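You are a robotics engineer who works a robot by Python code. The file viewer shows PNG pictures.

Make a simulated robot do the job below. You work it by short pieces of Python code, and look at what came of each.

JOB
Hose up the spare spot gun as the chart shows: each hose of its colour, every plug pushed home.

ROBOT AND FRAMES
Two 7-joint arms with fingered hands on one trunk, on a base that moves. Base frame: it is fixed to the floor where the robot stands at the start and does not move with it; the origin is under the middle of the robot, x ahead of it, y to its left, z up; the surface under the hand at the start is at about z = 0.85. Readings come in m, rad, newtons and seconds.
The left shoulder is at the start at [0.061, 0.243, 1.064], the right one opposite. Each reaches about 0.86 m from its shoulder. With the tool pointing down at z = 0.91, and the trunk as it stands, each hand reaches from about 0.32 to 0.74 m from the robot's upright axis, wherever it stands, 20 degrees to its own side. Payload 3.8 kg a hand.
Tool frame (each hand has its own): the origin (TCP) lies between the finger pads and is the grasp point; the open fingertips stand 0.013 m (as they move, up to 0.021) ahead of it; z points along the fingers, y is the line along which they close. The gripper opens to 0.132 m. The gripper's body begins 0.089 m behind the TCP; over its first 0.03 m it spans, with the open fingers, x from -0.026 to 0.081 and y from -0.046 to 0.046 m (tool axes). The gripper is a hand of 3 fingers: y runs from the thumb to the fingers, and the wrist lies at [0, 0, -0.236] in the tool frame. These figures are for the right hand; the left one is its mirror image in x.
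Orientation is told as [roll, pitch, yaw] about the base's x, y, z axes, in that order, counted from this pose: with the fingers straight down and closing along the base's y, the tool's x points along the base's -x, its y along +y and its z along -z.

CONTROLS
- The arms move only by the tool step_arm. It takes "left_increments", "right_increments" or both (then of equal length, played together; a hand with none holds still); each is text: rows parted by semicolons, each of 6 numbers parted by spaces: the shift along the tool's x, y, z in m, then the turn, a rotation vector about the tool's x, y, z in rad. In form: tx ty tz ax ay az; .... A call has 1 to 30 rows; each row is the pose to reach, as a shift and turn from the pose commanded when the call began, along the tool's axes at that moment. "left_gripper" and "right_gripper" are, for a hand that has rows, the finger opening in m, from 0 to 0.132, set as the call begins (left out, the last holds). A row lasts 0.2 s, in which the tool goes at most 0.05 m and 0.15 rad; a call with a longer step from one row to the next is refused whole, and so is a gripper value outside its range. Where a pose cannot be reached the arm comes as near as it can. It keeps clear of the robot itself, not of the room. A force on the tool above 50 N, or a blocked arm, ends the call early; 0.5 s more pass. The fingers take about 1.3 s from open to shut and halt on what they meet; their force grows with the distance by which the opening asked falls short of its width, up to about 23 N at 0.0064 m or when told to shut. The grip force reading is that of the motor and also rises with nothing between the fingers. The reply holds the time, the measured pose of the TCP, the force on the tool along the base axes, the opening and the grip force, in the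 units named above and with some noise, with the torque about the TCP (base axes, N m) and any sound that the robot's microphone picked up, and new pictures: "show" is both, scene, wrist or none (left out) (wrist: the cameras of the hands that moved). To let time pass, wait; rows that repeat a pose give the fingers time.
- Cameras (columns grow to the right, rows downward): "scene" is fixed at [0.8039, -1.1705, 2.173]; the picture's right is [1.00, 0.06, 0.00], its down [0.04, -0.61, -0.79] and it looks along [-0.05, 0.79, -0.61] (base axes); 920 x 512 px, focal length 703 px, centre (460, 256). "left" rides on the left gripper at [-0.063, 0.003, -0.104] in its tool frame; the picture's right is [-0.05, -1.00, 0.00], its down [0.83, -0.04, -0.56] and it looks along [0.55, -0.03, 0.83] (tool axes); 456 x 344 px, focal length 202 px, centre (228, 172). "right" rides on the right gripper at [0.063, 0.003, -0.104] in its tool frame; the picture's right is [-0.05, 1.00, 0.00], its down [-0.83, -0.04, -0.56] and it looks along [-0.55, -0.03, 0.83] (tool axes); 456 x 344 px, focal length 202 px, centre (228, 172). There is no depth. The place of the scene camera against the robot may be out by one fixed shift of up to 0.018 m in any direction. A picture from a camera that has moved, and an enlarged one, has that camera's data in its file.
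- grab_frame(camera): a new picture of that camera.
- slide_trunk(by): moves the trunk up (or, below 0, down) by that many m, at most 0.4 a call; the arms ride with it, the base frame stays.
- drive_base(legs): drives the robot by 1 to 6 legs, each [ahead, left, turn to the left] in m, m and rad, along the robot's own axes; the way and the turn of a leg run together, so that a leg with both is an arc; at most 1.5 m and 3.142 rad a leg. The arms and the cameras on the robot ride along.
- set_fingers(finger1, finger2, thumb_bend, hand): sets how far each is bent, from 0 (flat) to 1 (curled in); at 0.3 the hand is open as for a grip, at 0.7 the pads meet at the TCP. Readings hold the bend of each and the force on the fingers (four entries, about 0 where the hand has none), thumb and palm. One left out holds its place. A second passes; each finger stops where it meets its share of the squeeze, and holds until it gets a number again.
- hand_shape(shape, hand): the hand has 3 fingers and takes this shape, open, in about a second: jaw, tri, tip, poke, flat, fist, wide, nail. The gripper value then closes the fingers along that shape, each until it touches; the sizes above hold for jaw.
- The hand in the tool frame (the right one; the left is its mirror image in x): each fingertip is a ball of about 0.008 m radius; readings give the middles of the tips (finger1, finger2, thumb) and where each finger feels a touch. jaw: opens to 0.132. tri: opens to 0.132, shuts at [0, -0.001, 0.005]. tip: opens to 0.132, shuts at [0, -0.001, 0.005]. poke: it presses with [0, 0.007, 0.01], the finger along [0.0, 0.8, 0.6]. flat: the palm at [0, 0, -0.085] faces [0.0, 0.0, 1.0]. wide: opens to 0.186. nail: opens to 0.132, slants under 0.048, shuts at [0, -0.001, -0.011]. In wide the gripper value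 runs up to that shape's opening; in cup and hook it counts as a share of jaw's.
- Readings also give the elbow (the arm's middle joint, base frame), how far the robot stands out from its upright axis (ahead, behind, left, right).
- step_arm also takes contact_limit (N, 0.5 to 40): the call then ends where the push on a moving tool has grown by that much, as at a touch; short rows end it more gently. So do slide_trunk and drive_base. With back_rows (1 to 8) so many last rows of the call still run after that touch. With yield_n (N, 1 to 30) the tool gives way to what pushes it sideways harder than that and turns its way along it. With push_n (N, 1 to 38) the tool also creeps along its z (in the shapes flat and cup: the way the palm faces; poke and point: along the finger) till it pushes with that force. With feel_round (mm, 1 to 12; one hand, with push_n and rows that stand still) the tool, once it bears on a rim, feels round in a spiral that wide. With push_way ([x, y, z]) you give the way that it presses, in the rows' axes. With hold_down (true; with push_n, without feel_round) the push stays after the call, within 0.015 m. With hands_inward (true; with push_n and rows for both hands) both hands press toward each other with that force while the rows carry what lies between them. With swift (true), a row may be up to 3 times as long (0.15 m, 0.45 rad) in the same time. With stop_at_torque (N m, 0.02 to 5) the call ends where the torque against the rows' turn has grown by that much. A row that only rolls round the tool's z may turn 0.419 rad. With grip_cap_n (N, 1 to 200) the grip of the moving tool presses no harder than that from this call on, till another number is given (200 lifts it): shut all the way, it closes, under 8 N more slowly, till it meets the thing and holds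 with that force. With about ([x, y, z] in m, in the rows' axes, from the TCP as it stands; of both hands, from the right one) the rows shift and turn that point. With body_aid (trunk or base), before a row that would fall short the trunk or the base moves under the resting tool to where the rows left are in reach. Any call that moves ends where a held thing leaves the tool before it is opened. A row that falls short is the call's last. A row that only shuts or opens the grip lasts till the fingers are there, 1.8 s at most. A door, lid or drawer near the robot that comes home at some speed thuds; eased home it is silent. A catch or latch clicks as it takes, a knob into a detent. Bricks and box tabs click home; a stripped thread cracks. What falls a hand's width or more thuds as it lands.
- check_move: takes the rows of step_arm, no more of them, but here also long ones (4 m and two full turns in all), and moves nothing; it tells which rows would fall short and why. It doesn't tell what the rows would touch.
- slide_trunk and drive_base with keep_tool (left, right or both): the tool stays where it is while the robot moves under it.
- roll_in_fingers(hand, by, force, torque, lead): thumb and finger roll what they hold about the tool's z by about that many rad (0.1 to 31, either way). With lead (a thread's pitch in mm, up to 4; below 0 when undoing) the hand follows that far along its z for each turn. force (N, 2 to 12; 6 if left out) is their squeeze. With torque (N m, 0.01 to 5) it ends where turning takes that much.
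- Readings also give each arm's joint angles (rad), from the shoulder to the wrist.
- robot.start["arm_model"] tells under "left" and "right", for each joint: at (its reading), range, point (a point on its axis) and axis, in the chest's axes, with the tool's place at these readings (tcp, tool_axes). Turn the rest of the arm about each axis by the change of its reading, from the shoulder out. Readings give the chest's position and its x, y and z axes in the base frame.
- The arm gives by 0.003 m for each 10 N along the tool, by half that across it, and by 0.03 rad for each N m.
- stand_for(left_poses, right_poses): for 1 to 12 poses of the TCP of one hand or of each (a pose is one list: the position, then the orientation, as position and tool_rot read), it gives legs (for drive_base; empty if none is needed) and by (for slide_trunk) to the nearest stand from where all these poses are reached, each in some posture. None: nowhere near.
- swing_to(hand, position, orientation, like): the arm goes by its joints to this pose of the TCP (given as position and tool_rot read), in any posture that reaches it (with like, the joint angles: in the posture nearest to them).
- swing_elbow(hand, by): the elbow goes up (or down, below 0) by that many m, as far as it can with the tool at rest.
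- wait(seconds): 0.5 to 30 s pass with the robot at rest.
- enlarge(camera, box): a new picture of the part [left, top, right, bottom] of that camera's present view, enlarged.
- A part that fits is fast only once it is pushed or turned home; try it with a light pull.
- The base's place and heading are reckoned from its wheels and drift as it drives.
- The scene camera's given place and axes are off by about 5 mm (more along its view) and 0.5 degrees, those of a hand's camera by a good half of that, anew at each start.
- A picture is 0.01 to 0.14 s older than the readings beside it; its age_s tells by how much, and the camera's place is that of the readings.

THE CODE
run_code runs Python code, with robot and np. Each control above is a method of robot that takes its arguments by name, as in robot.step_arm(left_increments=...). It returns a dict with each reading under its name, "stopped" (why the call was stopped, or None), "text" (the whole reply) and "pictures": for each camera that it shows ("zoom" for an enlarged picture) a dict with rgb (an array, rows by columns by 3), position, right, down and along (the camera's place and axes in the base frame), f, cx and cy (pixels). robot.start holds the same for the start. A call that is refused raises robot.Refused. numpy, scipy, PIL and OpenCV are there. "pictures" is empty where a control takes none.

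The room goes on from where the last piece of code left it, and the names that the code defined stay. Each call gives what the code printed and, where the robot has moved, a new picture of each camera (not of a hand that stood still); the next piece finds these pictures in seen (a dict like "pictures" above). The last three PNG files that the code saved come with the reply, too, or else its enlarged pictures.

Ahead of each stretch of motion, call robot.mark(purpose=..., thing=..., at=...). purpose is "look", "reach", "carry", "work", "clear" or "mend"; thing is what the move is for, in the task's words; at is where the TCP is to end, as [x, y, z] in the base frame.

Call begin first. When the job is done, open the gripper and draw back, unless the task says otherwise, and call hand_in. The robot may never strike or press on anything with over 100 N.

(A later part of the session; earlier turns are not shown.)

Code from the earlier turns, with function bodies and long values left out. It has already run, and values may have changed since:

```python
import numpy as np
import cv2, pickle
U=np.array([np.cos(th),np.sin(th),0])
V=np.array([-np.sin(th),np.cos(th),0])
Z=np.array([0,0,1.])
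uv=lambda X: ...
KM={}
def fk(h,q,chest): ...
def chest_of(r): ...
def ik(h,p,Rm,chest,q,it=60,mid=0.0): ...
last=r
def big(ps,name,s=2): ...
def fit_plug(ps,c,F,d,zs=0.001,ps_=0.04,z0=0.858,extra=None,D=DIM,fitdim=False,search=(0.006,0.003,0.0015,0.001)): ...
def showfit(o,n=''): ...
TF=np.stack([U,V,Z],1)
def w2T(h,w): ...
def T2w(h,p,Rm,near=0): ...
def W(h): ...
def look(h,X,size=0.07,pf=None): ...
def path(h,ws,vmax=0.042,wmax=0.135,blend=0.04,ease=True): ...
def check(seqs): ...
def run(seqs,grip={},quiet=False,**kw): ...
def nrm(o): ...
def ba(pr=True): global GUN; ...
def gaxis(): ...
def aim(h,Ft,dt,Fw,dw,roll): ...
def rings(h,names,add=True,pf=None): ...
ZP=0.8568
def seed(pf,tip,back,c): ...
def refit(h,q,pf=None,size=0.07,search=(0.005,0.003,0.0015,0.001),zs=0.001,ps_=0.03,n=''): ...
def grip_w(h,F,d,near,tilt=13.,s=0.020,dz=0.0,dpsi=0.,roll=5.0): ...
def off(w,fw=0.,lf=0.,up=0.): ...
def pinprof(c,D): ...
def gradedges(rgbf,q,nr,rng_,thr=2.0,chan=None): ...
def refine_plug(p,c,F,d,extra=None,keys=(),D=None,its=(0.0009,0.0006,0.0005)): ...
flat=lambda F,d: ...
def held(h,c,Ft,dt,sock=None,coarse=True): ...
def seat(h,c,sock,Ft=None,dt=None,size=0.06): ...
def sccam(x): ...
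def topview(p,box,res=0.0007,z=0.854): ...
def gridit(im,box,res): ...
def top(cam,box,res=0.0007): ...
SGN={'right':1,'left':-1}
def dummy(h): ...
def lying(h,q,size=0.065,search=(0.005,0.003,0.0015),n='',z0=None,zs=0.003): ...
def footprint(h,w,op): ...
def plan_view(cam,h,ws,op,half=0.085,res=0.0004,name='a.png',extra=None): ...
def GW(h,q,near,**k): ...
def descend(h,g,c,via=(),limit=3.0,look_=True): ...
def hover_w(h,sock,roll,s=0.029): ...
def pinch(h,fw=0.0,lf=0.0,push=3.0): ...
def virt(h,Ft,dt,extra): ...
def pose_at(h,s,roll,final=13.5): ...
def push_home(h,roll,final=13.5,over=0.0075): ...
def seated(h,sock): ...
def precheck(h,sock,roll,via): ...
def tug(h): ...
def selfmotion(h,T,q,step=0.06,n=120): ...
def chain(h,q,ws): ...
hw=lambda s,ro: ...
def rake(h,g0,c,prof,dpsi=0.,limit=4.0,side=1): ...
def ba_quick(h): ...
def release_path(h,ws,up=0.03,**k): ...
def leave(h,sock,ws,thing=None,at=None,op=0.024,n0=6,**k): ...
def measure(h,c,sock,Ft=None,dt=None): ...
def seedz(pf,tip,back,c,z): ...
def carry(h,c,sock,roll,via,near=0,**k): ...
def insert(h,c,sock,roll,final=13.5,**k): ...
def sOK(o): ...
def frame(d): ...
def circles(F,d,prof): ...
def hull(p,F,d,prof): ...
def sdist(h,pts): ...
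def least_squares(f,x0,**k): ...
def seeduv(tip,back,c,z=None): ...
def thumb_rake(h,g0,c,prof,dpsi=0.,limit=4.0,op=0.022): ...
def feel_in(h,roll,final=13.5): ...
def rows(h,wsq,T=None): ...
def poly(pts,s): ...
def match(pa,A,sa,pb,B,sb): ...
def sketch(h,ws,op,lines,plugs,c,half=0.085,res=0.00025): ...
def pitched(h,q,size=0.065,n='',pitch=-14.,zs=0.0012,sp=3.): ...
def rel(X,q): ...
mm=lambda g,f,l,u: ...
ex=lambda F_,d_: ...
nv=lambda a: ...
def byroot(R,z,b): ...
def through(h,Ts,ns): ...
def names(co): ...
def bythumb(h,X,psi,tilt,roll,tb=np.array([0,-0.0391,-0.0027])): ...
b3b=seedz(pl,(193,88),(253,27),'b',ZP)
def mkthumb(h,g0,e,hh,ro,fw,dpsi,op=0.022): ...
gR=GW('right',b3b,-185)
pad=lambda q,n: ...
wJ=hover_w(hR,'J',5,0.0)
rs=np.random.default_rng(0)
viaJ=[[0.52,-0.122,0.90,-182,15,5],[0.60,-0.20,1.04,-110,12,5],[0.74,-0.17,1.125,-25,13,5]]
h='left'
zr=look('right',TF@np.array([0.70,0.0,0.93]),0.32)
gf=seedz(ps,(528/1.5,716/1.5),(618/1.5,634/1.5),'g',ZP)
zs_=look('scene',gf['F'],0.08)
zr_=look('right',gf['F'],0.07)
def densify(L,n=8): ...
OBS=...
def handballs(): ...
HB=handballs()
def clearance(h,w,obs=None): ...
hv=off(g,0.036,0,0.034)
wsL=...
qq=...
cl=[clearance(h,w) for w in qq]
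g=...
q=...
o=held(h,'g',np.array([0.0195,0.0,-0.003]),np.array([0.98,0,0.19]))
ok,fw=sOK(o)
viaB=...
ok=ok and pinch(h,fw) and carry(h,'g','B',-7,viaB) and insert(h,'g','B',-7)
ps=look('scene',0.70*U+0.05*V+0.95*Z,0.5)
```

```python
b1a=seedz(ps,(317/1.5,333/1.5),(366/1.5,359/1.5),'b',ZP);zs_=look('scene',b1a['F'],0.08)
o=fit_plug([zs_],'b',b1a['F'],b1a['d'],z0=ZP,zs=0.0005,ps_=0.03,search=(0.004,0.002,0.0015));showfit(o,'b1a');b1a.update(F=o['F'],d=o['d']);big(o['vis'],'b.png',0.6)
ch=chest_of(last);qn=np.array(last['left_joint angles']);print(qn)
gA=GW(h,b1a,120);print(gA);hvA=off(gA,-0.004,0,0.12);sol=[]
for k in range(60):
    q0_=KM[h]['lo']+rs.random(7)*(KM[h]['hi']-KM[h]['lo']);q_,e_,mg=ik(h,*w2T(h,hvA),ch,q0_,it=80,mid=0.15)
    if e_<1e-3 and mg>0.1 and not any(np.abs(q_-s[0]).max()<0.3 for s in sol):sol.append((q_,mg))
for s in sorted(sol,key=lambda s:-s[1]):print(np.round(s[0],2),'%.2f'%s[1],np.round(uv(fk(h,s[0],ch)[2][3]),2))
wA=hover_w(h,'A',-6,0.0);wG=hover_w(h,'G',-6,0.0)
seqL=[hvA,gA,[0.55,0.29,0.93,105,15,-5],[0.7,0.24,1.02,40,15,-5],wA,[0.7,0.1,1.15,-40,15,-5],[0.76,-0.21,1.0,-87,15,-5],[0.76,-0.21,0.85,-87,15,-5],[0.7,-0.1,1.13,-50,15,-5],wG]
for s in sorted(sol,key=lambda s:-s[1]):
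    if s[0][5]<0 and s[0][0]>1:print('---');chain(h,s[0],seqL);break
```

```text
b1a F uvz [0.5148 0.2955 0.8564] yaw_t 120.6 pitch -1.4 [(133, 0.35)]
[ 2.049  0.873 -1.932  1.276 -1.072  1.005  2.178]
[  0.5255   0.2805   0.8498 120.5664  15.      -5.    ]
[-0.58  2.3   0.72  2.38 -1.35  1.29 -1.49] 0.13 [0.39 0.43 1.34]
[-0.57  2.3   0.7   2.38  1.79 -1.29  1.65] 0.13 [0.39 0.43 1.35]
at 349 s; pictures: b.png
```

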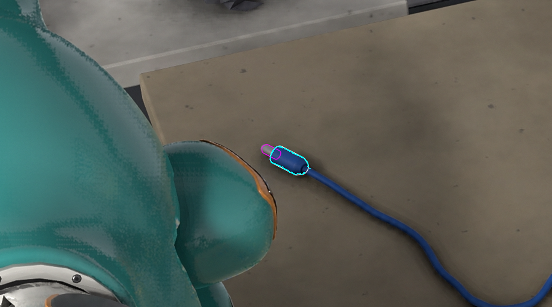

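```python
for zz in(0.0,0.045,0.10):
    Tq=w2T(h,off(gA,0,0,zz));q_,e_,mg=ik(h,*Tq,ch,[2.0,1.4,-2.0,2.3,-1.2,1.4,-1.5],it=80);print('z',zz,np.round(q_,2),e_,mg)
    sm=selfmotion(h,Tq,q_)
    for sg in sm:
        for x in sm[sg][::7][:7]:print('  ',sg,np.round(x[0],2),np.round(x[1],2),'%.2f'%x[2])
```

```text
z 0.0 [ 1.83  1.42 -2.15  2.42 -1.88  1.2  -1.2 ] 1.849721082094385e-06 0.0893797459625918
   1 [ 1.86  1.4  -2.19  2.42 -1.88  1.18 -1.2 ] [0.47 0.44 1.27] 0.09
   1 [ 2.09  1.29 -2.47  2.41 -1.86  1.01 -1.14] [0.5  0.41 1.3 ] 0.09
   -1 [ 1.8   1.43 -2.11  2.43 -1.88  1.22 -1.21] [0.47 0.44 1.26] 0.09
   -1 [ 1.54  1.48 -1.8   2.43 -1.89  1.35 -1.25] [0.45 0.46 1.23] 0.08
   -1 [ 1.28  1.48 -1.5   2.43 -1.89  1.46 -1.29] [0.44 0.47 1.2 ] 0.08
   -1 [ 1.03  1.46 -1.19  2.43 -1.91  1.58 -1.33] [0.43 0.48 1.16] 0.08
   -1 [ 0.78  1.39 -0.89  2.42 -1.94  1.72 -1.38] [0.41 0.48 1.12] 0.09
   -1 [ 0.57  1.26 -0.62  2.41 -2.    1.89 -1.46] [0.39 0.48 1.07] 0.10
z 0.045 [ 1.94  1.51 -2.11  2.47 -1.75  1.29 -1.28] 1.5829346739034608e-07 0.03931135938946673
   1 [ 1.98  1.5  -2.15  2.47 -1.75  1.27 -1.28] [0.45 0.45 1.29] 0.04
   1 [ 2.22  1.4  -2.44  2.46 -1.73  1.12 -1.25] [0.46 0.42 1.32] 0.05
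   -1 [ 1.91  1.52 -2.06  2.48 -1.75  1.31 -1.29] [0.45 0.45 1.28] 0.04
   -1 [ 1.65  1.55 -1.76  2.48 -1.75  1.41 -1.31] [0.44 0.47 1.25] 0.03
   -1 [ 1.38  1.56 -1.45  2.48 -1.75  1.51 -1.32] [0.43 0.48 1.22] 0.03
   -1 [ 1.12  1.53 -1.14  2.48 -1.76  1.62 -1.34] [0.42 0.48 1.19] 0.04
   -1 [ 0.87  1.46 -0.84  2.47 -1.78  1.75 -1.37] [0.41 0.49 1.15] 0.05
   -1 [ 0.66  1.32 -0.56  2.46 -1.83  1.93 -1.42] [0.4  0.48 1.1 ] 0.06
z 0.1 [ 2.09  1.61 -2.04  2.5  -1.57  1.41 -1.37] 1.4217171572910744e-06 0.011758685988175976
   1 [ 2.12  1.6  -2.09  2.5  -1.57  1.39 -1.37] [0.42 0.46 1.31] 0.01
   1 [ 2.38  1.53 -2.39  2.49 -1.56  1.27 -1.38] [0.42 0.44 1.34] 0.02
   -1 [ 2.05  1.61 -2.    2.5  -1.57  1.42 -1.37] [0.42 0.46 1.3 ] 0.01
   -1 [ 1.78  1.63 -1.69  2.51 -1.57  1.51 -1.37] [0.41 0.47 1.27] 0.01
   -1 [ 1.51  1.63 -1.38  2.51 -1.57  1.59 -1.37] [0.41 0.48 1.25] 0.01
   -1 [ 1.25  1.6  -1.07  2.5  -1.57  1.68 -1.38] [0.41 0.48 1.22] 0.01
   -1 [ 1.    1.53 -0.76  2.49 -1.58  1.8  -1.38] [0.41 0.49 1.19] 0.02
   -1 [ 0.78  1.39 -0.48  2.48 -1.62  1.98 -1.38] [0.41 0.48 1.14] 0.03
at 349 s; pictures: none, as the robot has not moved
```

```python
gA2=gA-[0,0,0,360,0,0];hv2=off(gA2,-0.003,0,0.04)+[0,0,0,0,0,4]
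q=release_path(h,[[0.78,0.18,1.06,-20,15,-6],[0.62,0.28,1.0,-150,12,-2],hv2,gA2]);print(check({h:q})['text'][:500])
wR=np.array([0.76,0.20,1.065,0,15,-6]);qr_,_,_=ik(h,*w2T(h,wR),ch,qn,it=60,mid=0.15);print(np.round(qr_,2))
for wT in([0.58,0.30,0.99,112,12,0],[0.56,0.29,0.95,118,14,0]):
    wT=np.array(wT,float);qt,e_,mg=ik(h,*w2T(h,wT),ch,[2.0,1.45,-2.05,2.35,1.45,-1.35,1.7],it=80);print('target',np.round(qt,2),e_,mg)
    for t_ in np.linspace(0,1,9):
        p_,M_,pts,_=fk(h,qr_+(qt-qr_)*t_,ch);w=T2w(h,p_,M_,60);print('  ',np.round(uv(p_),3),np.round(TF.T@M_[:,2],2),'wrist',np.round(uv(pts[5]),2),{k:v[0] for k,v in clearance(h,w).items()})
```

```text
every row is in reach
left fingertips at the last pose, as now bent (base frame): [[0.373, 0.479, 0.86], [0.353, 0.49, 0.865], [0.348, 0.463, 0.861]]
[ 2.07  1.39 -1.71  1.84 -1.32  1.2   2.42]
target [ 2.15  1.65 -1.99  2.26  1.74 -1.46  1.32] 9.924317925203415e-06 0.25093850441583365
   [0.76  0.2   1.065] [ 0.26 -0.1  -0.96] wrist [0.7  0.22 1.29] {'yel': 166, 'blu': 165, 'grn': 157}
   [0.74  0.105 1.088] [ 0.22 -0.52 -0.82] wrist [0.69 0.23 1.28] {'yel': 120, 'blu': 129, 'grn': 135}
   [0.746 0.048 1.144] [ 0.3  -0.78 -0.55] wrist [0.68 0.23 1.27] {'yel': 109, 'blu': 141, 'grn': 141}
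   [0.782 0.045 1.194] [ 0.5  -0.82 -0.3 ] wrist [0.66 0.24 1.26] {'yel': 117, 'blu': 176, 'grn': 159}
   [0.826 0.09  1.205] [ 0.73 -0.64 -0.21] wrist [0.65 0.24 1.26] {'yel': 143, 'blu': 202, 'grn': 173}
   [0.844 0.161 1.164] [ 0.86 -0.36 -0.35] wrist [0.64 0.25 1.25] {'yel': 187, 'blu': 209, 'grn': 180}
   [0.808 0.231 1.088] [ 0.77 -0.08 -0.63] wrist [0.63 0.25 1.24] {'yel': 209, 'blu': 207, 'grn': 189}
   [0.713 0.279 1.017] [ 0.43  0.11 -0.9 ] wrist [0.61 0.25 1.23] {'yel': 205, 'blu': 205, 'grn': 189}
   [0.58 0.3  0.99] [-0.08  0.19 -0.98] wrist [0.6  0.25 1.22] {'yel': 208, 'blu': 209, 'grn': 229}
target [ 2.06  1.59 -2.03  2.32  1.67 -1.38  1.53] 2.563075188766387e-07 0.19180639121364562
   [0.76  0.2   1.065] [ 0.26 -0.1  -0.96] wrist [0.7  0.22 1.29] {'yel': 166, 'blu': 165, 'grn': 157}
   [0.735 0.105 1.078] [ 0.2  -0.51 -0.84] wrist [0.69 0.23 1.28] {'yel': 114, 'blu': 120, 'grn': 129}
   [0.736 0.046 1.122] [ 0.25 -0.77 -0.58] wrist [0.68 0.23 1.26] {'yel': 98, 'blu': 119, 'grn': 130}
   [0.766 0.035 1.161] [ 0.44 -0.83 -0.35] wrist [0.66 0.23 1.24] {'yel': 96, 'blu': 139, 'grn': 135}
   [0.807 0.07  1.163] [ 0.67 -0.69 -0.28] wrist [0.65 0.23 1.23] {'yel': 112, 'blu': 157, 'grn': 134}
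   [0.825 0.134 1.117] [ 0.8  -0.43 -0.42] wrist [0.64 0.23 1.22] {'yel': 154, 'blu': 158, 'grn': 133}
   [0.79  0.203 1.042] [ 0.72 -0.14 -0.68] wrist [0.62 0.24 1.2 ] {'yel': 166, 'blu': 164, 'grn': 139}
   [0.694 0.258 0.973] [ 0.38  0.08 -0.92] wrist [0.6  0.24 1.19] {'yel': 171, 'blu': 170, 'grn': 155}
   [0.56 0.29 0.95] [-0.11  0.21 -0.97] wrist [0.59 0.24 1.18] {'yel': 190, 'blu': 191, 'grn': 199}
at 349 s; pictures: scene
```

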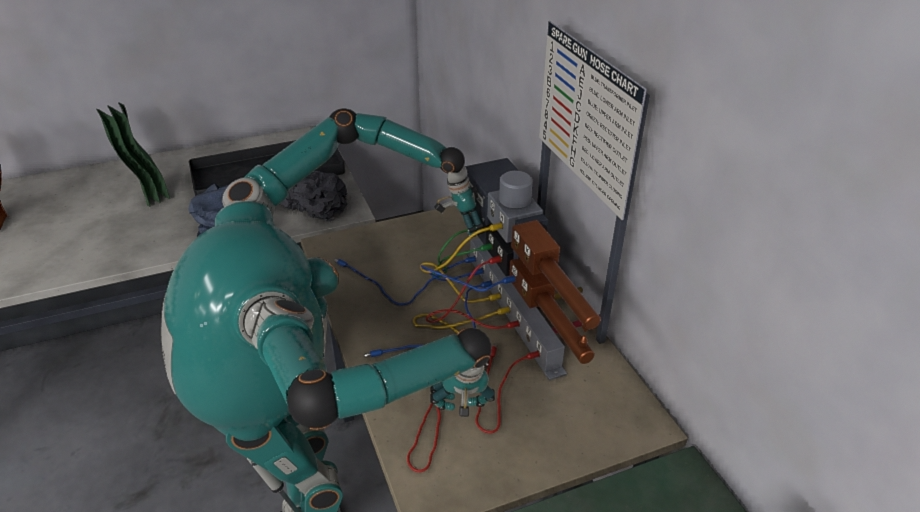

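```python
hvR=off(gR,-0.003,0,0.042)
for name,ws in dict(a=[[0.66,-0.33,1.05,30,15,5],[0.62,-0.22,1.05,-70,12,5],[0.535,-0.14,0.96,-165,13,5],hvR],
                    b=[[0.70,-0.36,1.05,20,10,5],[0.62,-0.24,1.02,-80,10,5],[0.53,-0.14,0.95,-165,12,5],hvR],
                    c=[[0.60,-0.30,1.04,45,15,5],[0.57,-0.2,1.03,-60,12,5],[0.53,-0.14,0.95,-165,13,5],hvR]).items():
    q=path('right',ws);t=check({'right':q})['text'];print(name,len(q),t[:330].split('\n')[0])
    q=path('right',ws+[gR]+viaJ+[wJ]);t=check({'right':q})['text'];print('  to J',len(q),t[:330].split('\n')[0])
```

```text
a 35 every row is in reach
  to J 60 every row is in reach
b 35 every row is in reach
  to J 60 every row is in reach
c 36 every row is in reach
  to J 61 every row is in reach
at 349 s; pictures: scene
```

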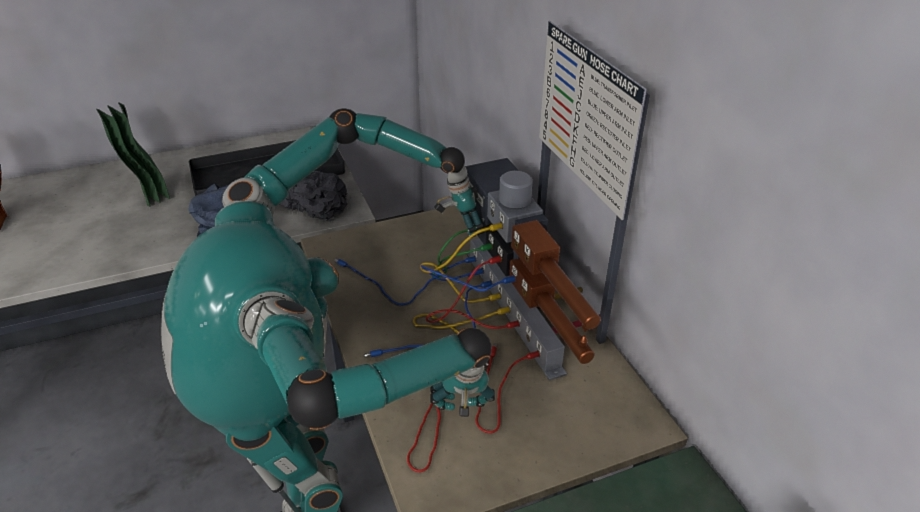

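```python
h='left';qL=release_path(h,[[0.78,0.17,1.06,-22,15,-6],[0.62,0.28,1.0,-150,12,-2],hv2])
qR=path('right',[[0.63,-0.32,1.045,35,15,5],[0.59,-0.21,1.04,-65,12,5],[0.53,-0.14,0.95,-165,13,5],hvR]);n_=max(len(qL),len(qR))+1;print(len(qL),len(qR))
for hh_,q in(('left',qL),('right',qR)):
    cl=[clearance(hh_,w) for w in q];print({k:min(c[k][0] for c in cl) for k in OBS})
t=check({'left':pad(qL,n_),'right':pad(qR,n_)})['text'];print(t[:60])
if t.startswith('every'):
    robot.mark(purpose='reach',thing='free plugs of the blue hoses from sockets 1 and 3',at=list(w2T(h,gA2)[0]))
    r=run({'left':pad(qL,n_),'right':pad(qR,n_)},{'left':0.022});print(last['right_joint angles'],last['left_joint angles'])
    o=lying(h,b1a,n='b1a');g=GW(h,b1a,-240);print(g);plan_view(h,h,[g],0.022,name='b.png',extra=o['vis'][0])
    o=lying('right',b3b,n='b3b');gR=GW('right',b3b,-185);print(gR);plan_view('right','right',[gR],0.022,name='c.png',extra=o['vis'][0])
```

```text
37 35
{'yel': 89, 'blu': 130, 'grn': 40}
{'yel': 120, 'blu': 77, 'grn': 209}
every row is in reach
left fingertips at the last pose, as n
t=358.0 left w= [   0.5317    0.2793    0.8882 -239.2468   14.6487   -0.8531] F(uvz) [0.4 0.1 0.3] width 0.0215 grip 0.2 fing [0.0, 0.0, 0.0, 0.0, 0.1, 0.0]
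t=358.0 right w= [   0.5183   -0.1165    0.8918 -184.4636   14.8909    4.9571] F(uvz) [-0.4 -1.   0.5] width 0.0225 grip 0.1 fing [0.1, 0.1, 0.1, 0.0, 0.1, 0.0]
   >> None ["left joints allow a turn about the tool's z of: [1.571, -4.363]", "right joints allow a turn about the tool's z of: [0.524, -6.283]"]
[2.265, 0.581, -2.176, 2.114, 2.203, -0.747, 3.018] [1.7, 1.527, -1.841, 2.393, -1.677, 1.347, -1.398]
b1a F uvz [0.5133 0.2963 0.8558] yaw_t 122.0 pitch 1.8 (131, 45, 5, 'sd z 0.3 pitch 0.4')
[   0.5245    0.2816    0.8498 -237.9749   15.       -5.    ]
b3b F uvz [ 0.4958 -0.1147  0.8567] yaw_t 175.1 pitch 1.3 (131, 51, 10, 'sd z 0.3 pitch 0.3')
[   0.5139   -0.1179    0.8498 -184.8793   15.        5.    ]
at 358 s; pictures: scene, right, left, b.png, c.png
```

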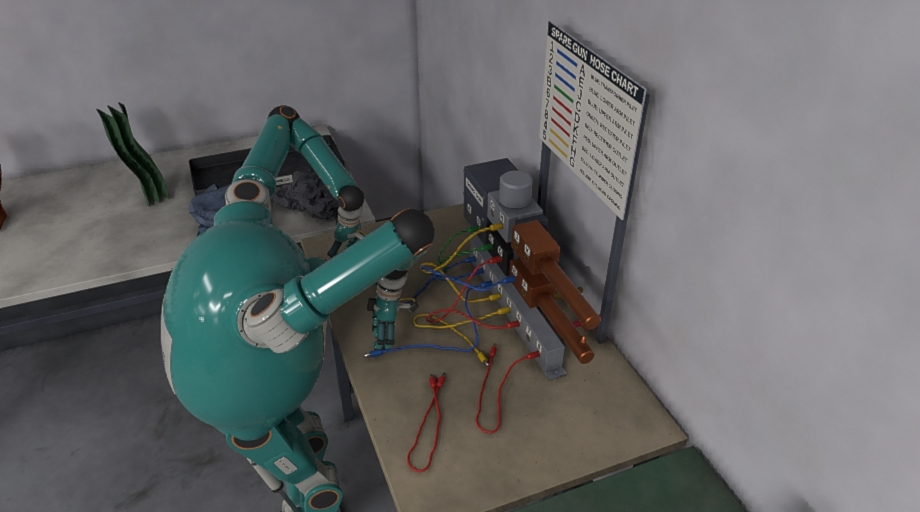

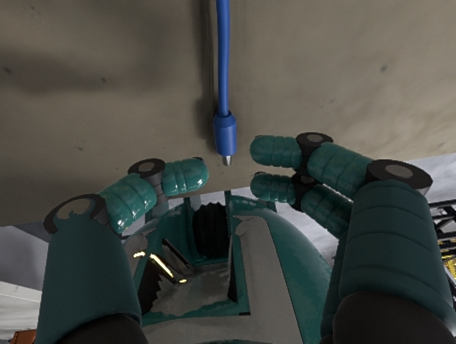

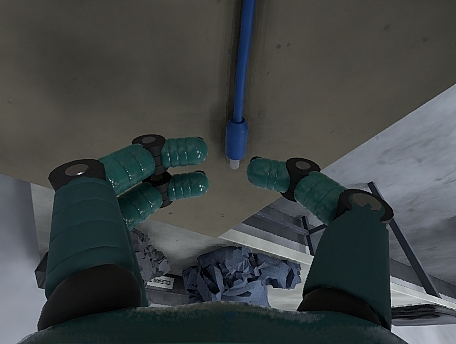

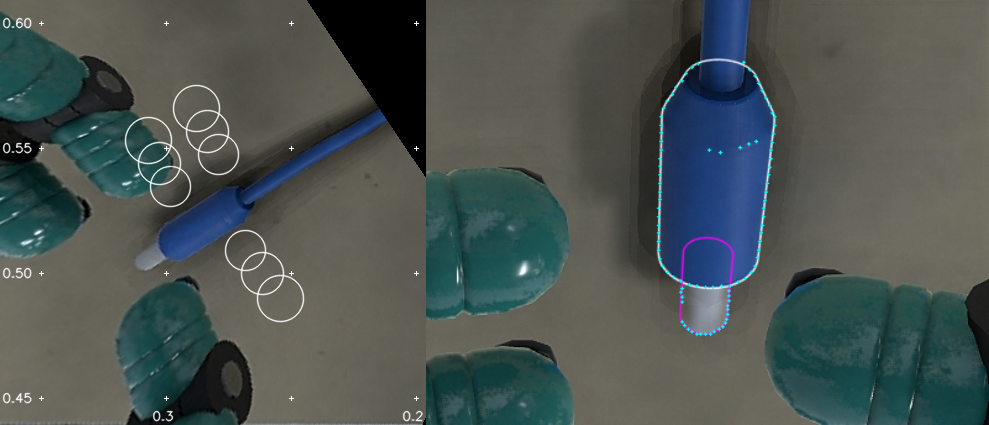

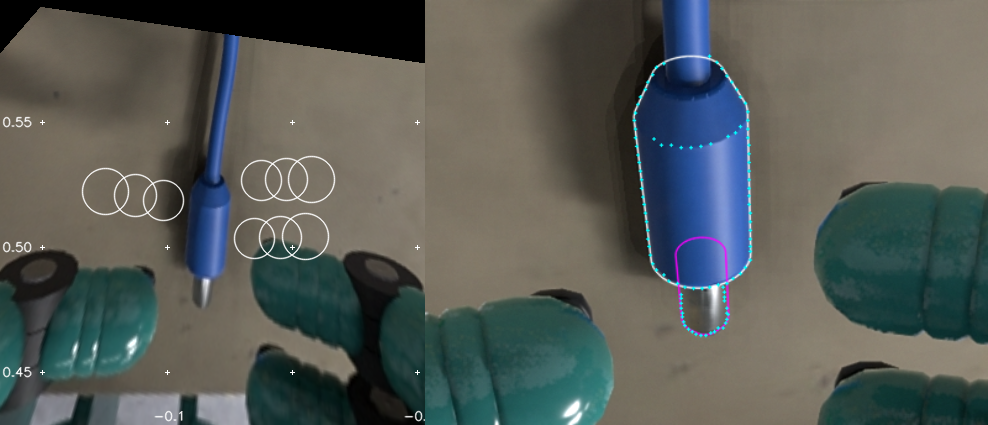

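```python
viaA=[[0.535,0.28,0.895,-234,15,-2],[0.60,0.28,0.99,-160,12,-2],[0.74,0.225,1.03,-45,14,-6],[0.81,0.18,1.012,-6,16,-6]]
if precheck(h,'A',-6,[g]+viaA):
    robot.mark(purpose='reach',thing='free plug of the blue hose from socket 1',at=list(w2T(h,g)[0]))
    o=descend(h,g,'b');ok,fw=sOK(o);print(ok,fw)
    ok=ok and pinch(h,fw) and carry(h,'b','A',-6,viaA) and insert(h,'b','A',-6)
    print(ok)
ps=look('scene',0.74*U+0.1*V+0.95*Z,0.44);big([ps],'c.png',1.5)
```

```text
every row is in reach
t=361.5 left w= [   0.5234    0.2817    0.8501 -238.0507   15.1529   -4.7995] F(uvz) [-0.5 -0.2  2.4] width 0.0222 grip 0.0 fing [1.7, 0.1, 0.0, 0.0, 0.1, 0.1]
   >> stopped in row 12 (left hand): the force on the tool changed by as much as was asked; the commanded pose now lies on the row's line, as far along as the tool got ['left_touch: [[-0.0159, 0.0141, -0.0026], -, -]', "left joints allow a turn about the tool's z of: [1.745, -4.189]", "stopped in row 12 (left hand): the force on the tool changed by as much as was asked; the commanded pose now lies on the row's line, as far along as the tool got"]
   height over plan 0.3 mm
held F uvz [0.5135 0.2957 0.8565] yaw_t 122.1 pitch 0.5 (128, 39, 8, 'sd z 0.2 pitch 0.3')
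   in tool [ 0.0182 -0.0005 -0.0018] tilt 14.7 yaw -0.2
   s=20.4
True -0.0003491816082450902
t=363.4 left w= [   0.5238    0.282     0.85   -238.1084   15.2345   -4.7628] F(uvz) [-0.7  0.4  4.1] width 0.0096 grip 23.1 fing [8.8, 10.5, 0.1, 0.0, 18.6, 0.0]
   >> None ['left_mean force: [-0.08, 0.65, 4.05]', 'left_touch: [[-0.0105, 0.0066, -0.01], [0.0128, 0.0072, -0.0057], [0.002, -0.0086, -0.008]]', 'right_mean force: [0.32, 0.19, 0.06]', "left joints allow a turn about the tool's z of: [1.745, -4.189]"]
t=371.0 left w= [ 0.8424  0.1731  1.0034 -2.7482 17.0056 -6.3467] F(uvz) [-0.4 -1.1 -1.2] width 0.0094 grip 16.3 fing [6.5, 6.6, 0.0, 0.0, 13.0, 0.0]
   >> None ['left_touch: [[-0.009, 0.0071, -0.0091], [0.0123, 0.0067, -0.0056], [0.0022, -0.0077, -0.0093]]', "left joints allow a turn about the tool's z of: [5.236, -1.047]"]
held F uvz [0.8604 0.1751 1.0109] yaw_t 1.1 pitch 6.8 (58, 45, 9, 'sd z 0.3 pitch 0.4')
   in tool [ 0.0194 -0.0021 -0.0023] tilt 9.8 yaw -3.1
   ring off(vz mm) [ 0.9 -0.6] r 0.01021 q 0.83
   tip-socket (uvz mm) [-13.1   1.2   4. ]
t=373.3 left w= [ 0.8629  0.1725  1.0016 -3.2582 12.2808 -5.8831] F(uvz) [-2.9  0.2 -0.4] width 0.0094 grip 22.9 fing [8.0, 7.5, 0.1, 0.1, 14.9, 0.0]
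   >> None ['left_touch: [[-0.0079, 0.0068, -0.0079], [0.0131, 0.006, -0.0062], [0.0018, -0.0079, -0.0083]]', "left joints allow a turn about the tool's z of: [5.061, -1.222]"]
   body 8.0 mm from the ring
t=375.1 left w= [ 0.8738  0.1724  1.0024 -3.1546 13.9109 -5.9985] F(uvz) [-11.4   0.9   1.3] width 0.0094 grip 22.6 fing [11.6, 10.3, 0.1, 0.0, 19.8, 0.0]
   >> None ['left_touch: [[-0.0097, 0.0066, -0.0098], [0.0141, 0.0068, -0.0064], [0.0016, -0.0088, -0.0078]]', "left joints allow a turn about the tool's z of: [5.061, -1.222]", 'heard: snap']
t=375.9 left w= [ 0.873   0.1722  1.0025 -3.1536 14.2571 -6.1042] F(uvz) [ 3.  -1.8  0.8] width 0.0086 grip 22.5 fing [9.5, 10.5, 0.0, 0.1, 18.1, 0.0]
   >> None ['left_mean force: [2.84, -0.51, 1.79]', 'left_touch: [[-0.0091, 0.0071, -0.0102], [0.0131, 0.0064, -0.0056], [0.0022, -0.0073, -0.0082]]', 'right_mean force: [0.17, 0.44, -0.23]', "left joints allow a turn about the tool's z of: [5.061, -1.222]"]
   pull 2.3 N, hand came back 0.8 mm
RESULT True
True
at 376 s; pictures: scene, left, a.png, c.png
```

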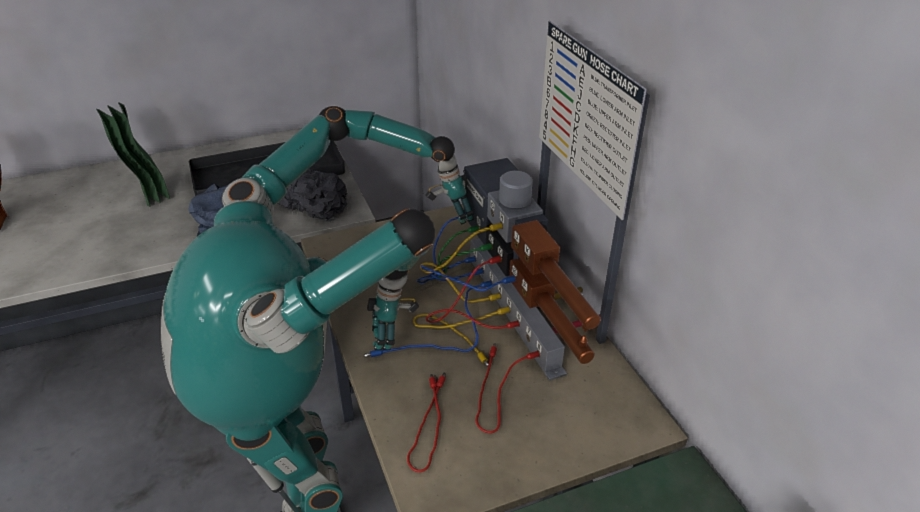

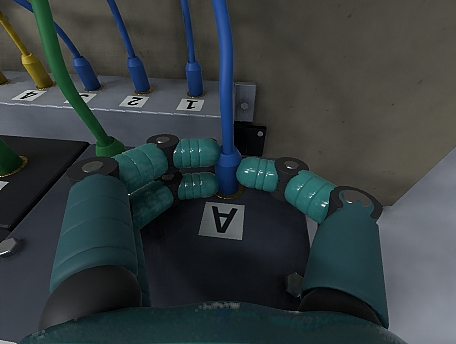

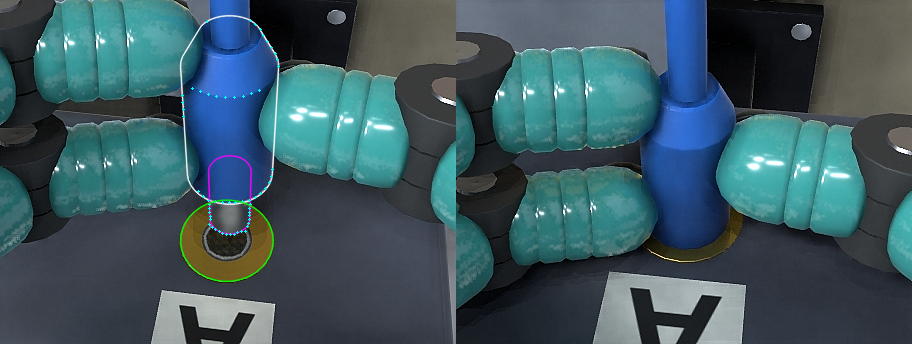

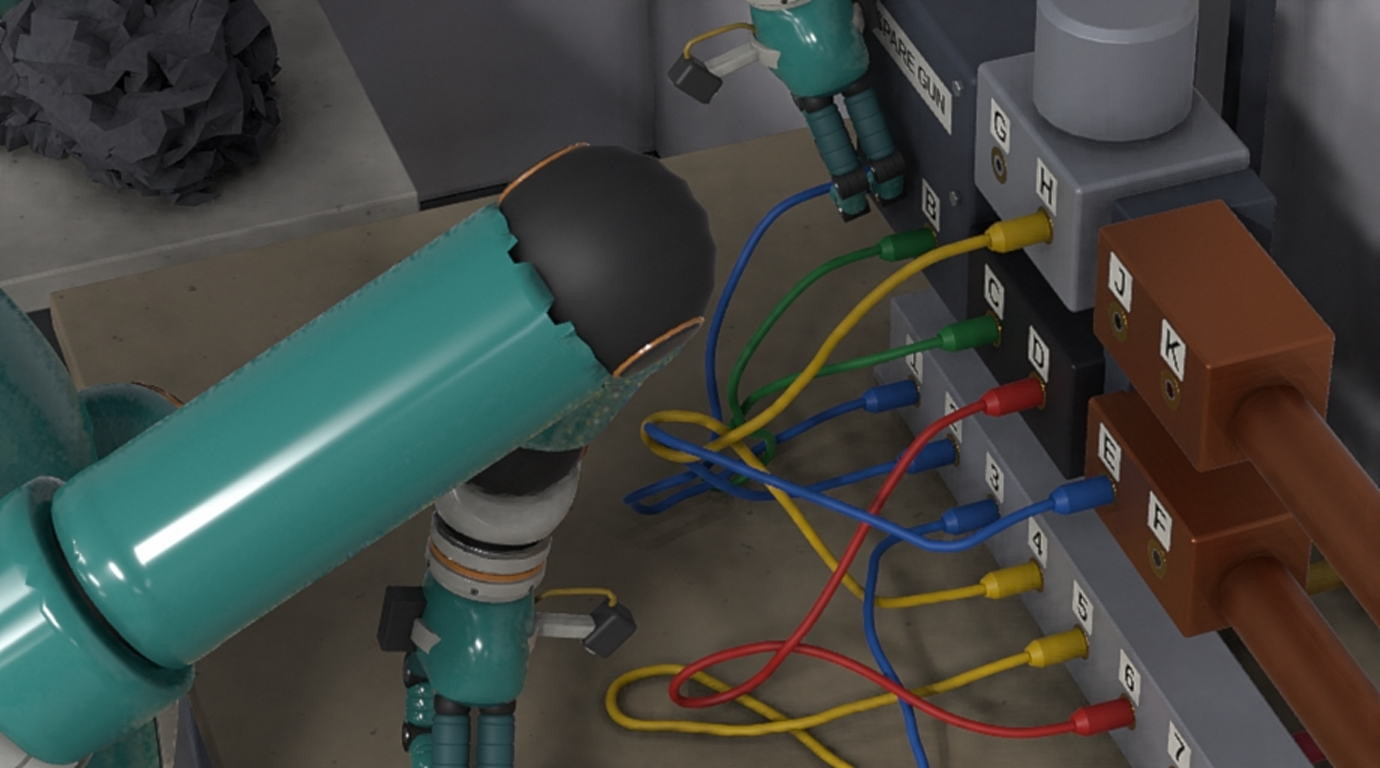

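```python
okL=leave('left','A',[[0.78,0.19,1.08,-12,15,-6],[0.66,0.17,1.13,-45,15,-5]],op=0.022)
h='right';o=lying(h,b3b,n='b3b');g=GW(h,b3b,-185,dpsi=2.)
viaJ=[[0.518,-0.12,0.90,-180,15,5],[0.59,-0.18,1.04,-115,12,5],[0.72,-0.175,1.13,-32,12,5],[0.80,-0.14,1.122,-2,12,4]]
qq=path(h,viaJ+[hover_w(h,'J',4)]);cl=[clearance(h,w) for w in qq];print({k:min(c[k][0] for c in cl) for k in OBS})
if okL and precheck(h,'J',4,[g]+viaJ):
    robot.mark(purpose='reach',thing='free plug of the blue hose from socket 3',at=list(w2T(h,g)[0]))
    o=descend(h,g,'b');ok,fw=sOK(o);print(ok,fw)
    ok=ok and pinch(h,fw) and carry(h,'b','J',4,viaJ) and insert(h,'b','J',4)
    print(ok)
ps=look('scene',0.76*U-0.13*V+0.97*Z,0.44);big([ps],'c.png',1.5)
```

```text
t=379.4 left w= [  0.6629   0.1698   1.1296 -45.0061  14.7512  -4.6773] F(uvz) [ 0.8 -1.1  0.4] width 0.0223 grip 0.1 fing [0.0, 0.0, 0.0, 0.0, 0.1, 0.0]
   >> None ["left joints allow a turn about the tool's z of: [4.712, -1.396]"]
b3b F uvz [ 0.4959 -0.1143  0.8584] yaw_t 175.2 pitch 1.4 (131, 52, 9, 'sd z 0.3 pitch 0.3')
{'yel': 39, 'blu': 65, 'grn': 155}
every row is in reach
t=382.4 right w= [   0.5148   -0.118     0.85   -182.8576   14.7966    5.0037] F(uvz) [-0.5 -0.5  0.4] width 0.0225 grip 0.2 fing [0.8, 0.0, 0.0, 0.0, 0.0, 0.0]
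   >> stopped in row 12 (right hand): the force on the tool changed by as much as was asked; the commanded pose now lies on the row's line, as far along as the tool got ['right_touch: [[0.0164, 0.0138, -0.0027], -, -]', "right joints allow a turn about the tool's z of: [0.524, -6.283]", "stopped in row 12 (right hand): the force on the tool changed by as much as was asked; the commanded pose now lies on the row's line, as far along as the tool got"]
   height over plan 0.2 mm
held F uvz [ 0.4958 -0.1146  0.8573] yaw_t 175.0 pitch 1.5 (129, 39, 6, 'sd z 0.2 pitch 0.3')
   in tool [-0.0204 -0.0018 -0.0024] tilt 13.1 yaw -2.0
   s=22.2
True 0.001549660574378841
t=383.5 right w= [   0.513    -0.1163    0.8499 -182.8273   14.8838    4.9139] F(uvz) [-0.4  0.4 -0.5] width 0.0106 grip 22.9 fing [4.8, 6.1, 0.1, 0.1, 10.8, 0.1]
   >> None ['left_mean force: [-0.09, -0.25, 0.25]', 'right_mean force: [0.72, -0.75, 1.04]', 'right_touch: [[0.0085, 0.0059, -0.011], [-0.01, 0.006, -0.0067], [-0.0018, -0.0085, -0.0089]]', "right joints allow a turn about the tool's z of: [0.524, -6.283]"]
t=389.5 right w= [ 0.841  -0.1341  1.1156  2.8288 11.0248  3.7546] F(uvz) [-0.4 -1.4 -0.7] width 0.008 grip 22.6 fing [9.8, 11.0, 0.0, 0.0, 20.2, 0.0]
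   >> None ['right_touch: [[0.0092, 0.0064, -0.009], [-0.0104, 0.0071, -0.006], [-0.0027, -0.0077, -0.0081]]', "right joints allow a turn about the tool's z of: [4.189, -2.269]"]
held F uvz [ 0.8604 -0.1353  1.1212] yaw_t 0.8 pitch -0.7 (58, 41, 9, 'sd z 0.3 pitch 0.5')
   in tool [-0.0201 -0.0018 -0.002 ] tilt 11.5 yaw -2.0
   ring off(vz mm) [-0.6 -0.7] r 0.01058 q 0.87
   tip-socket (uvz mm) [-13.    2.1   2.4]
t=391.4 right w= [ 0.8615 -0.1357  1.1121  2.2658 12.8458  4.3374] F(uvz) [-4.4  0.5 -0.4] width 0.0079 grip 23.1 fing [10.2, 11.9, 0.1, 0.0, 19.8, 0.1]
   >> None ['right_touch: [[0.0087, 0.006, -0.0093], [-0.0099, 0.0066, -0.0065], [-0.002, -0.0077, -0.008]]', "right joints allow a turn about the tool's z of: [4.189, -2.094]"]
   body 8.7 mm from the ring
t=393.1 right w= [ 0.8714 -0.1358  1.112   2.5779 13.5713  3.8142] F(uvz) [-15.9  -0.8   0.3] width 0.0079 grip 23.0 fing [11.7, 11.8, 0.0, 0.1, 21.8, 0.1]
   >> None ['right_touch: [[0.0092, 0.0058, -0.0098], [-0.0106, 0.0066, -0.0062], [-0.0024, -0.0081, -0.0072]]', "right joints allow a turn about the tool's z of: [4.014, -2.094]", 'heard: snap']
t=393.9 right w= [ 0.8709 -0.1358  1.1122  2.4192 14.0242  3.9847] F(uvz) [3.9 1.6 1.6] width 0.0076 grip 23.1 fing [10.1, 12.6, 0.0, 0.0, 20.0, 0.0]
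   >> None ['left_mean force: [0.33, 0.04, 0.03]', 'right_mean force: [2.31, 4.29, 0.65]', 'right_touch: [[0.0093, 0.0056, -0.0091], [-0.0098, 0.0073, -0.0062], [-0.0015, -0.0083, -0.0077]]', "right joints allow a turn about the tool's z of: [4.189, -2.094]"]
   pull 3.9 N, hand came back 0.5 mm
RESULT True
True
at 394 s; pictures: scene, right, left, a.png, c.png
```

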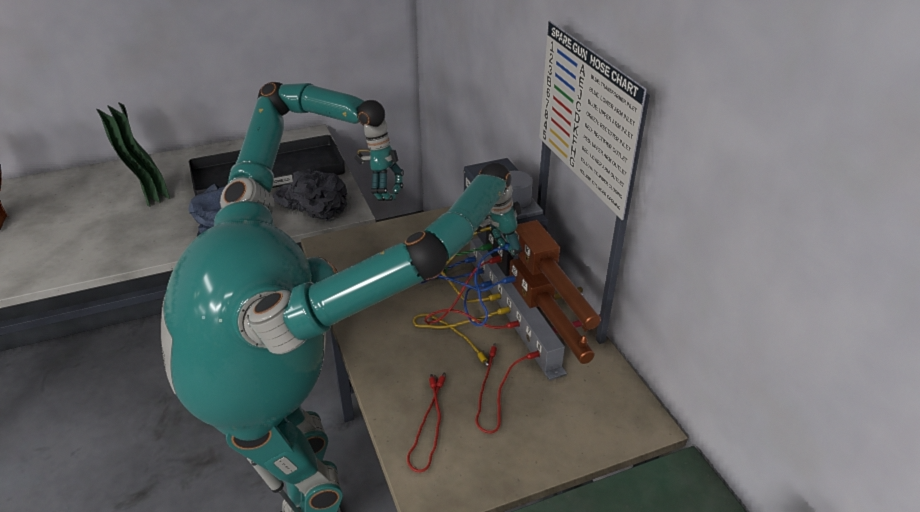

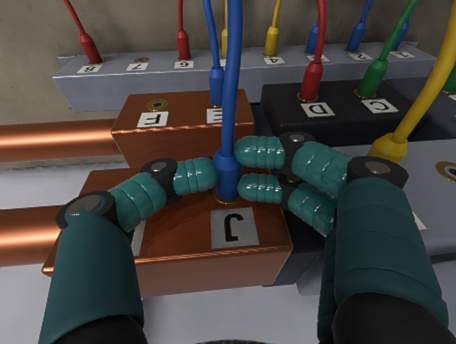

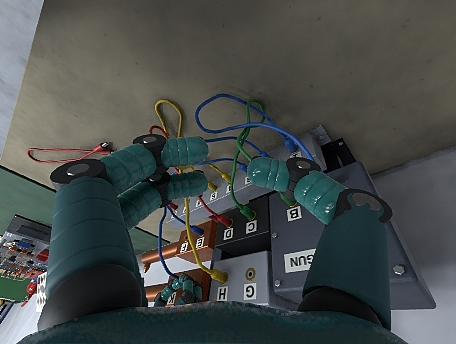

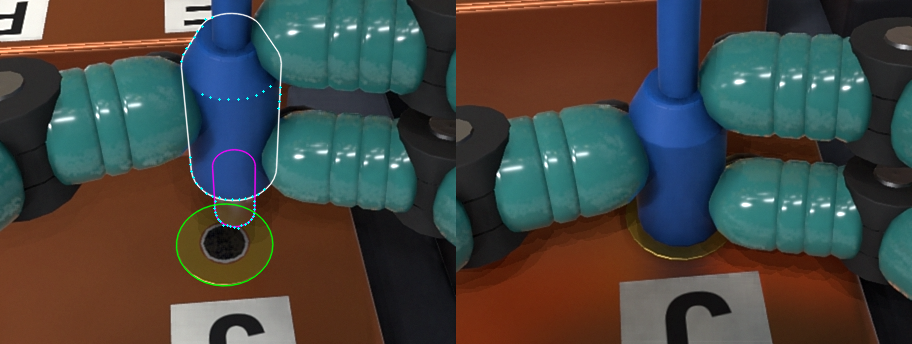

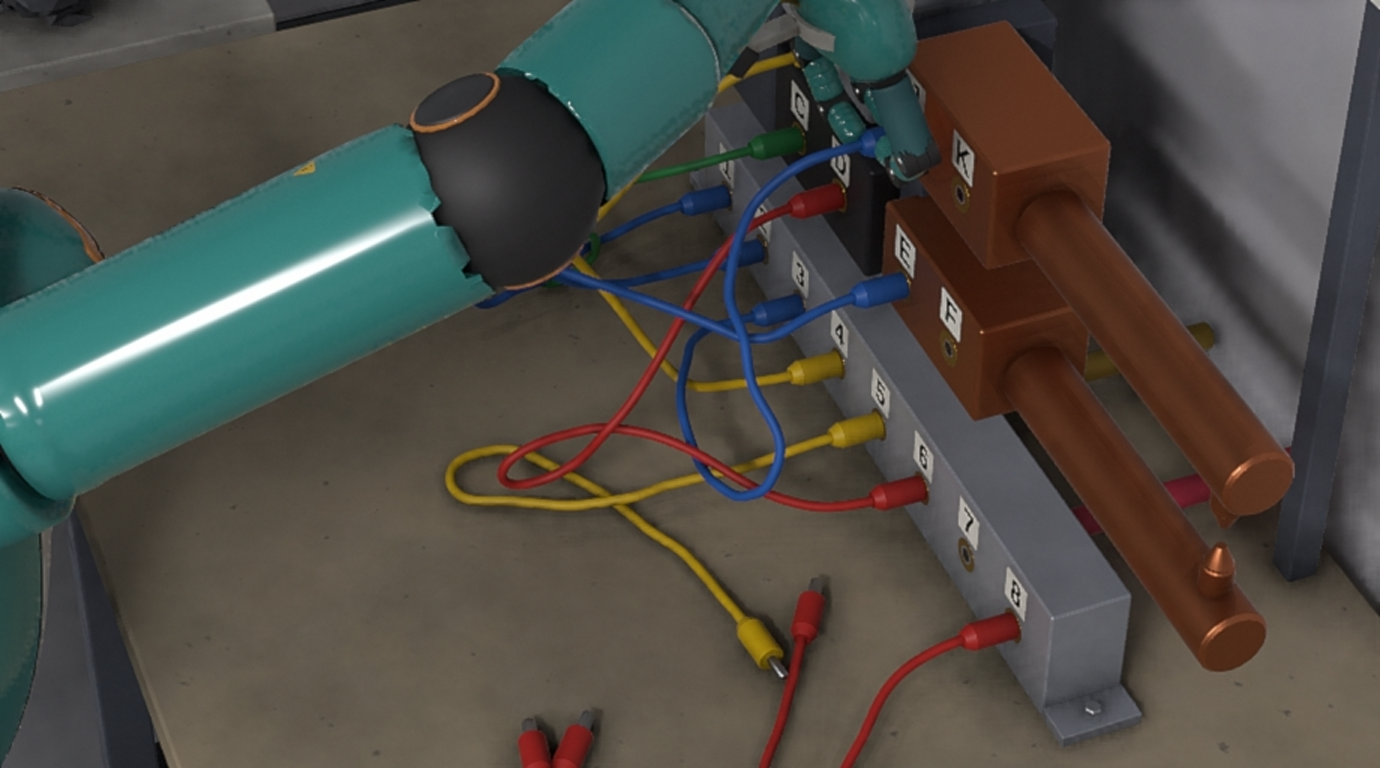

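```python
wsR=[[0.79,-0.19,1.17,12,13,5],[0.62,-0.33,1.08,50,15,5],[0.585,-0.40,0.99,62,15,5]]
ok=leave('right','J',wsR,thing='loose red hose',op=0.022);print(ok,last['right_joint angles'])
ps=look('scene',0.77*U-0.16*V+0.95*Z,0.3);zr=look('right',TF@np.array([0.77,-0.16,0.95]),0.3);big([ps],'c.png',1.5);big([zr],'a.png',2.5)
```

```text
t=397.5 right w= [ 0.5845 -0.3979  0.9868 61.5618 15.2106  5.2469] F(uvz) [ 1.   0.1 -0.1] width 0.0228 grip 0.2 fing [0.1, 0.1, 0.0, 0.1, 0.0, 0.0]
   >> None ["right joints allow a turn about the tool's z of: [5.061, -0.873]"]
True [1.651, 1.913, -1.58, 2.185, 1.991, -1.138, -2.129]
at 398 s; pictures: scene, right, c.png, a.png
```

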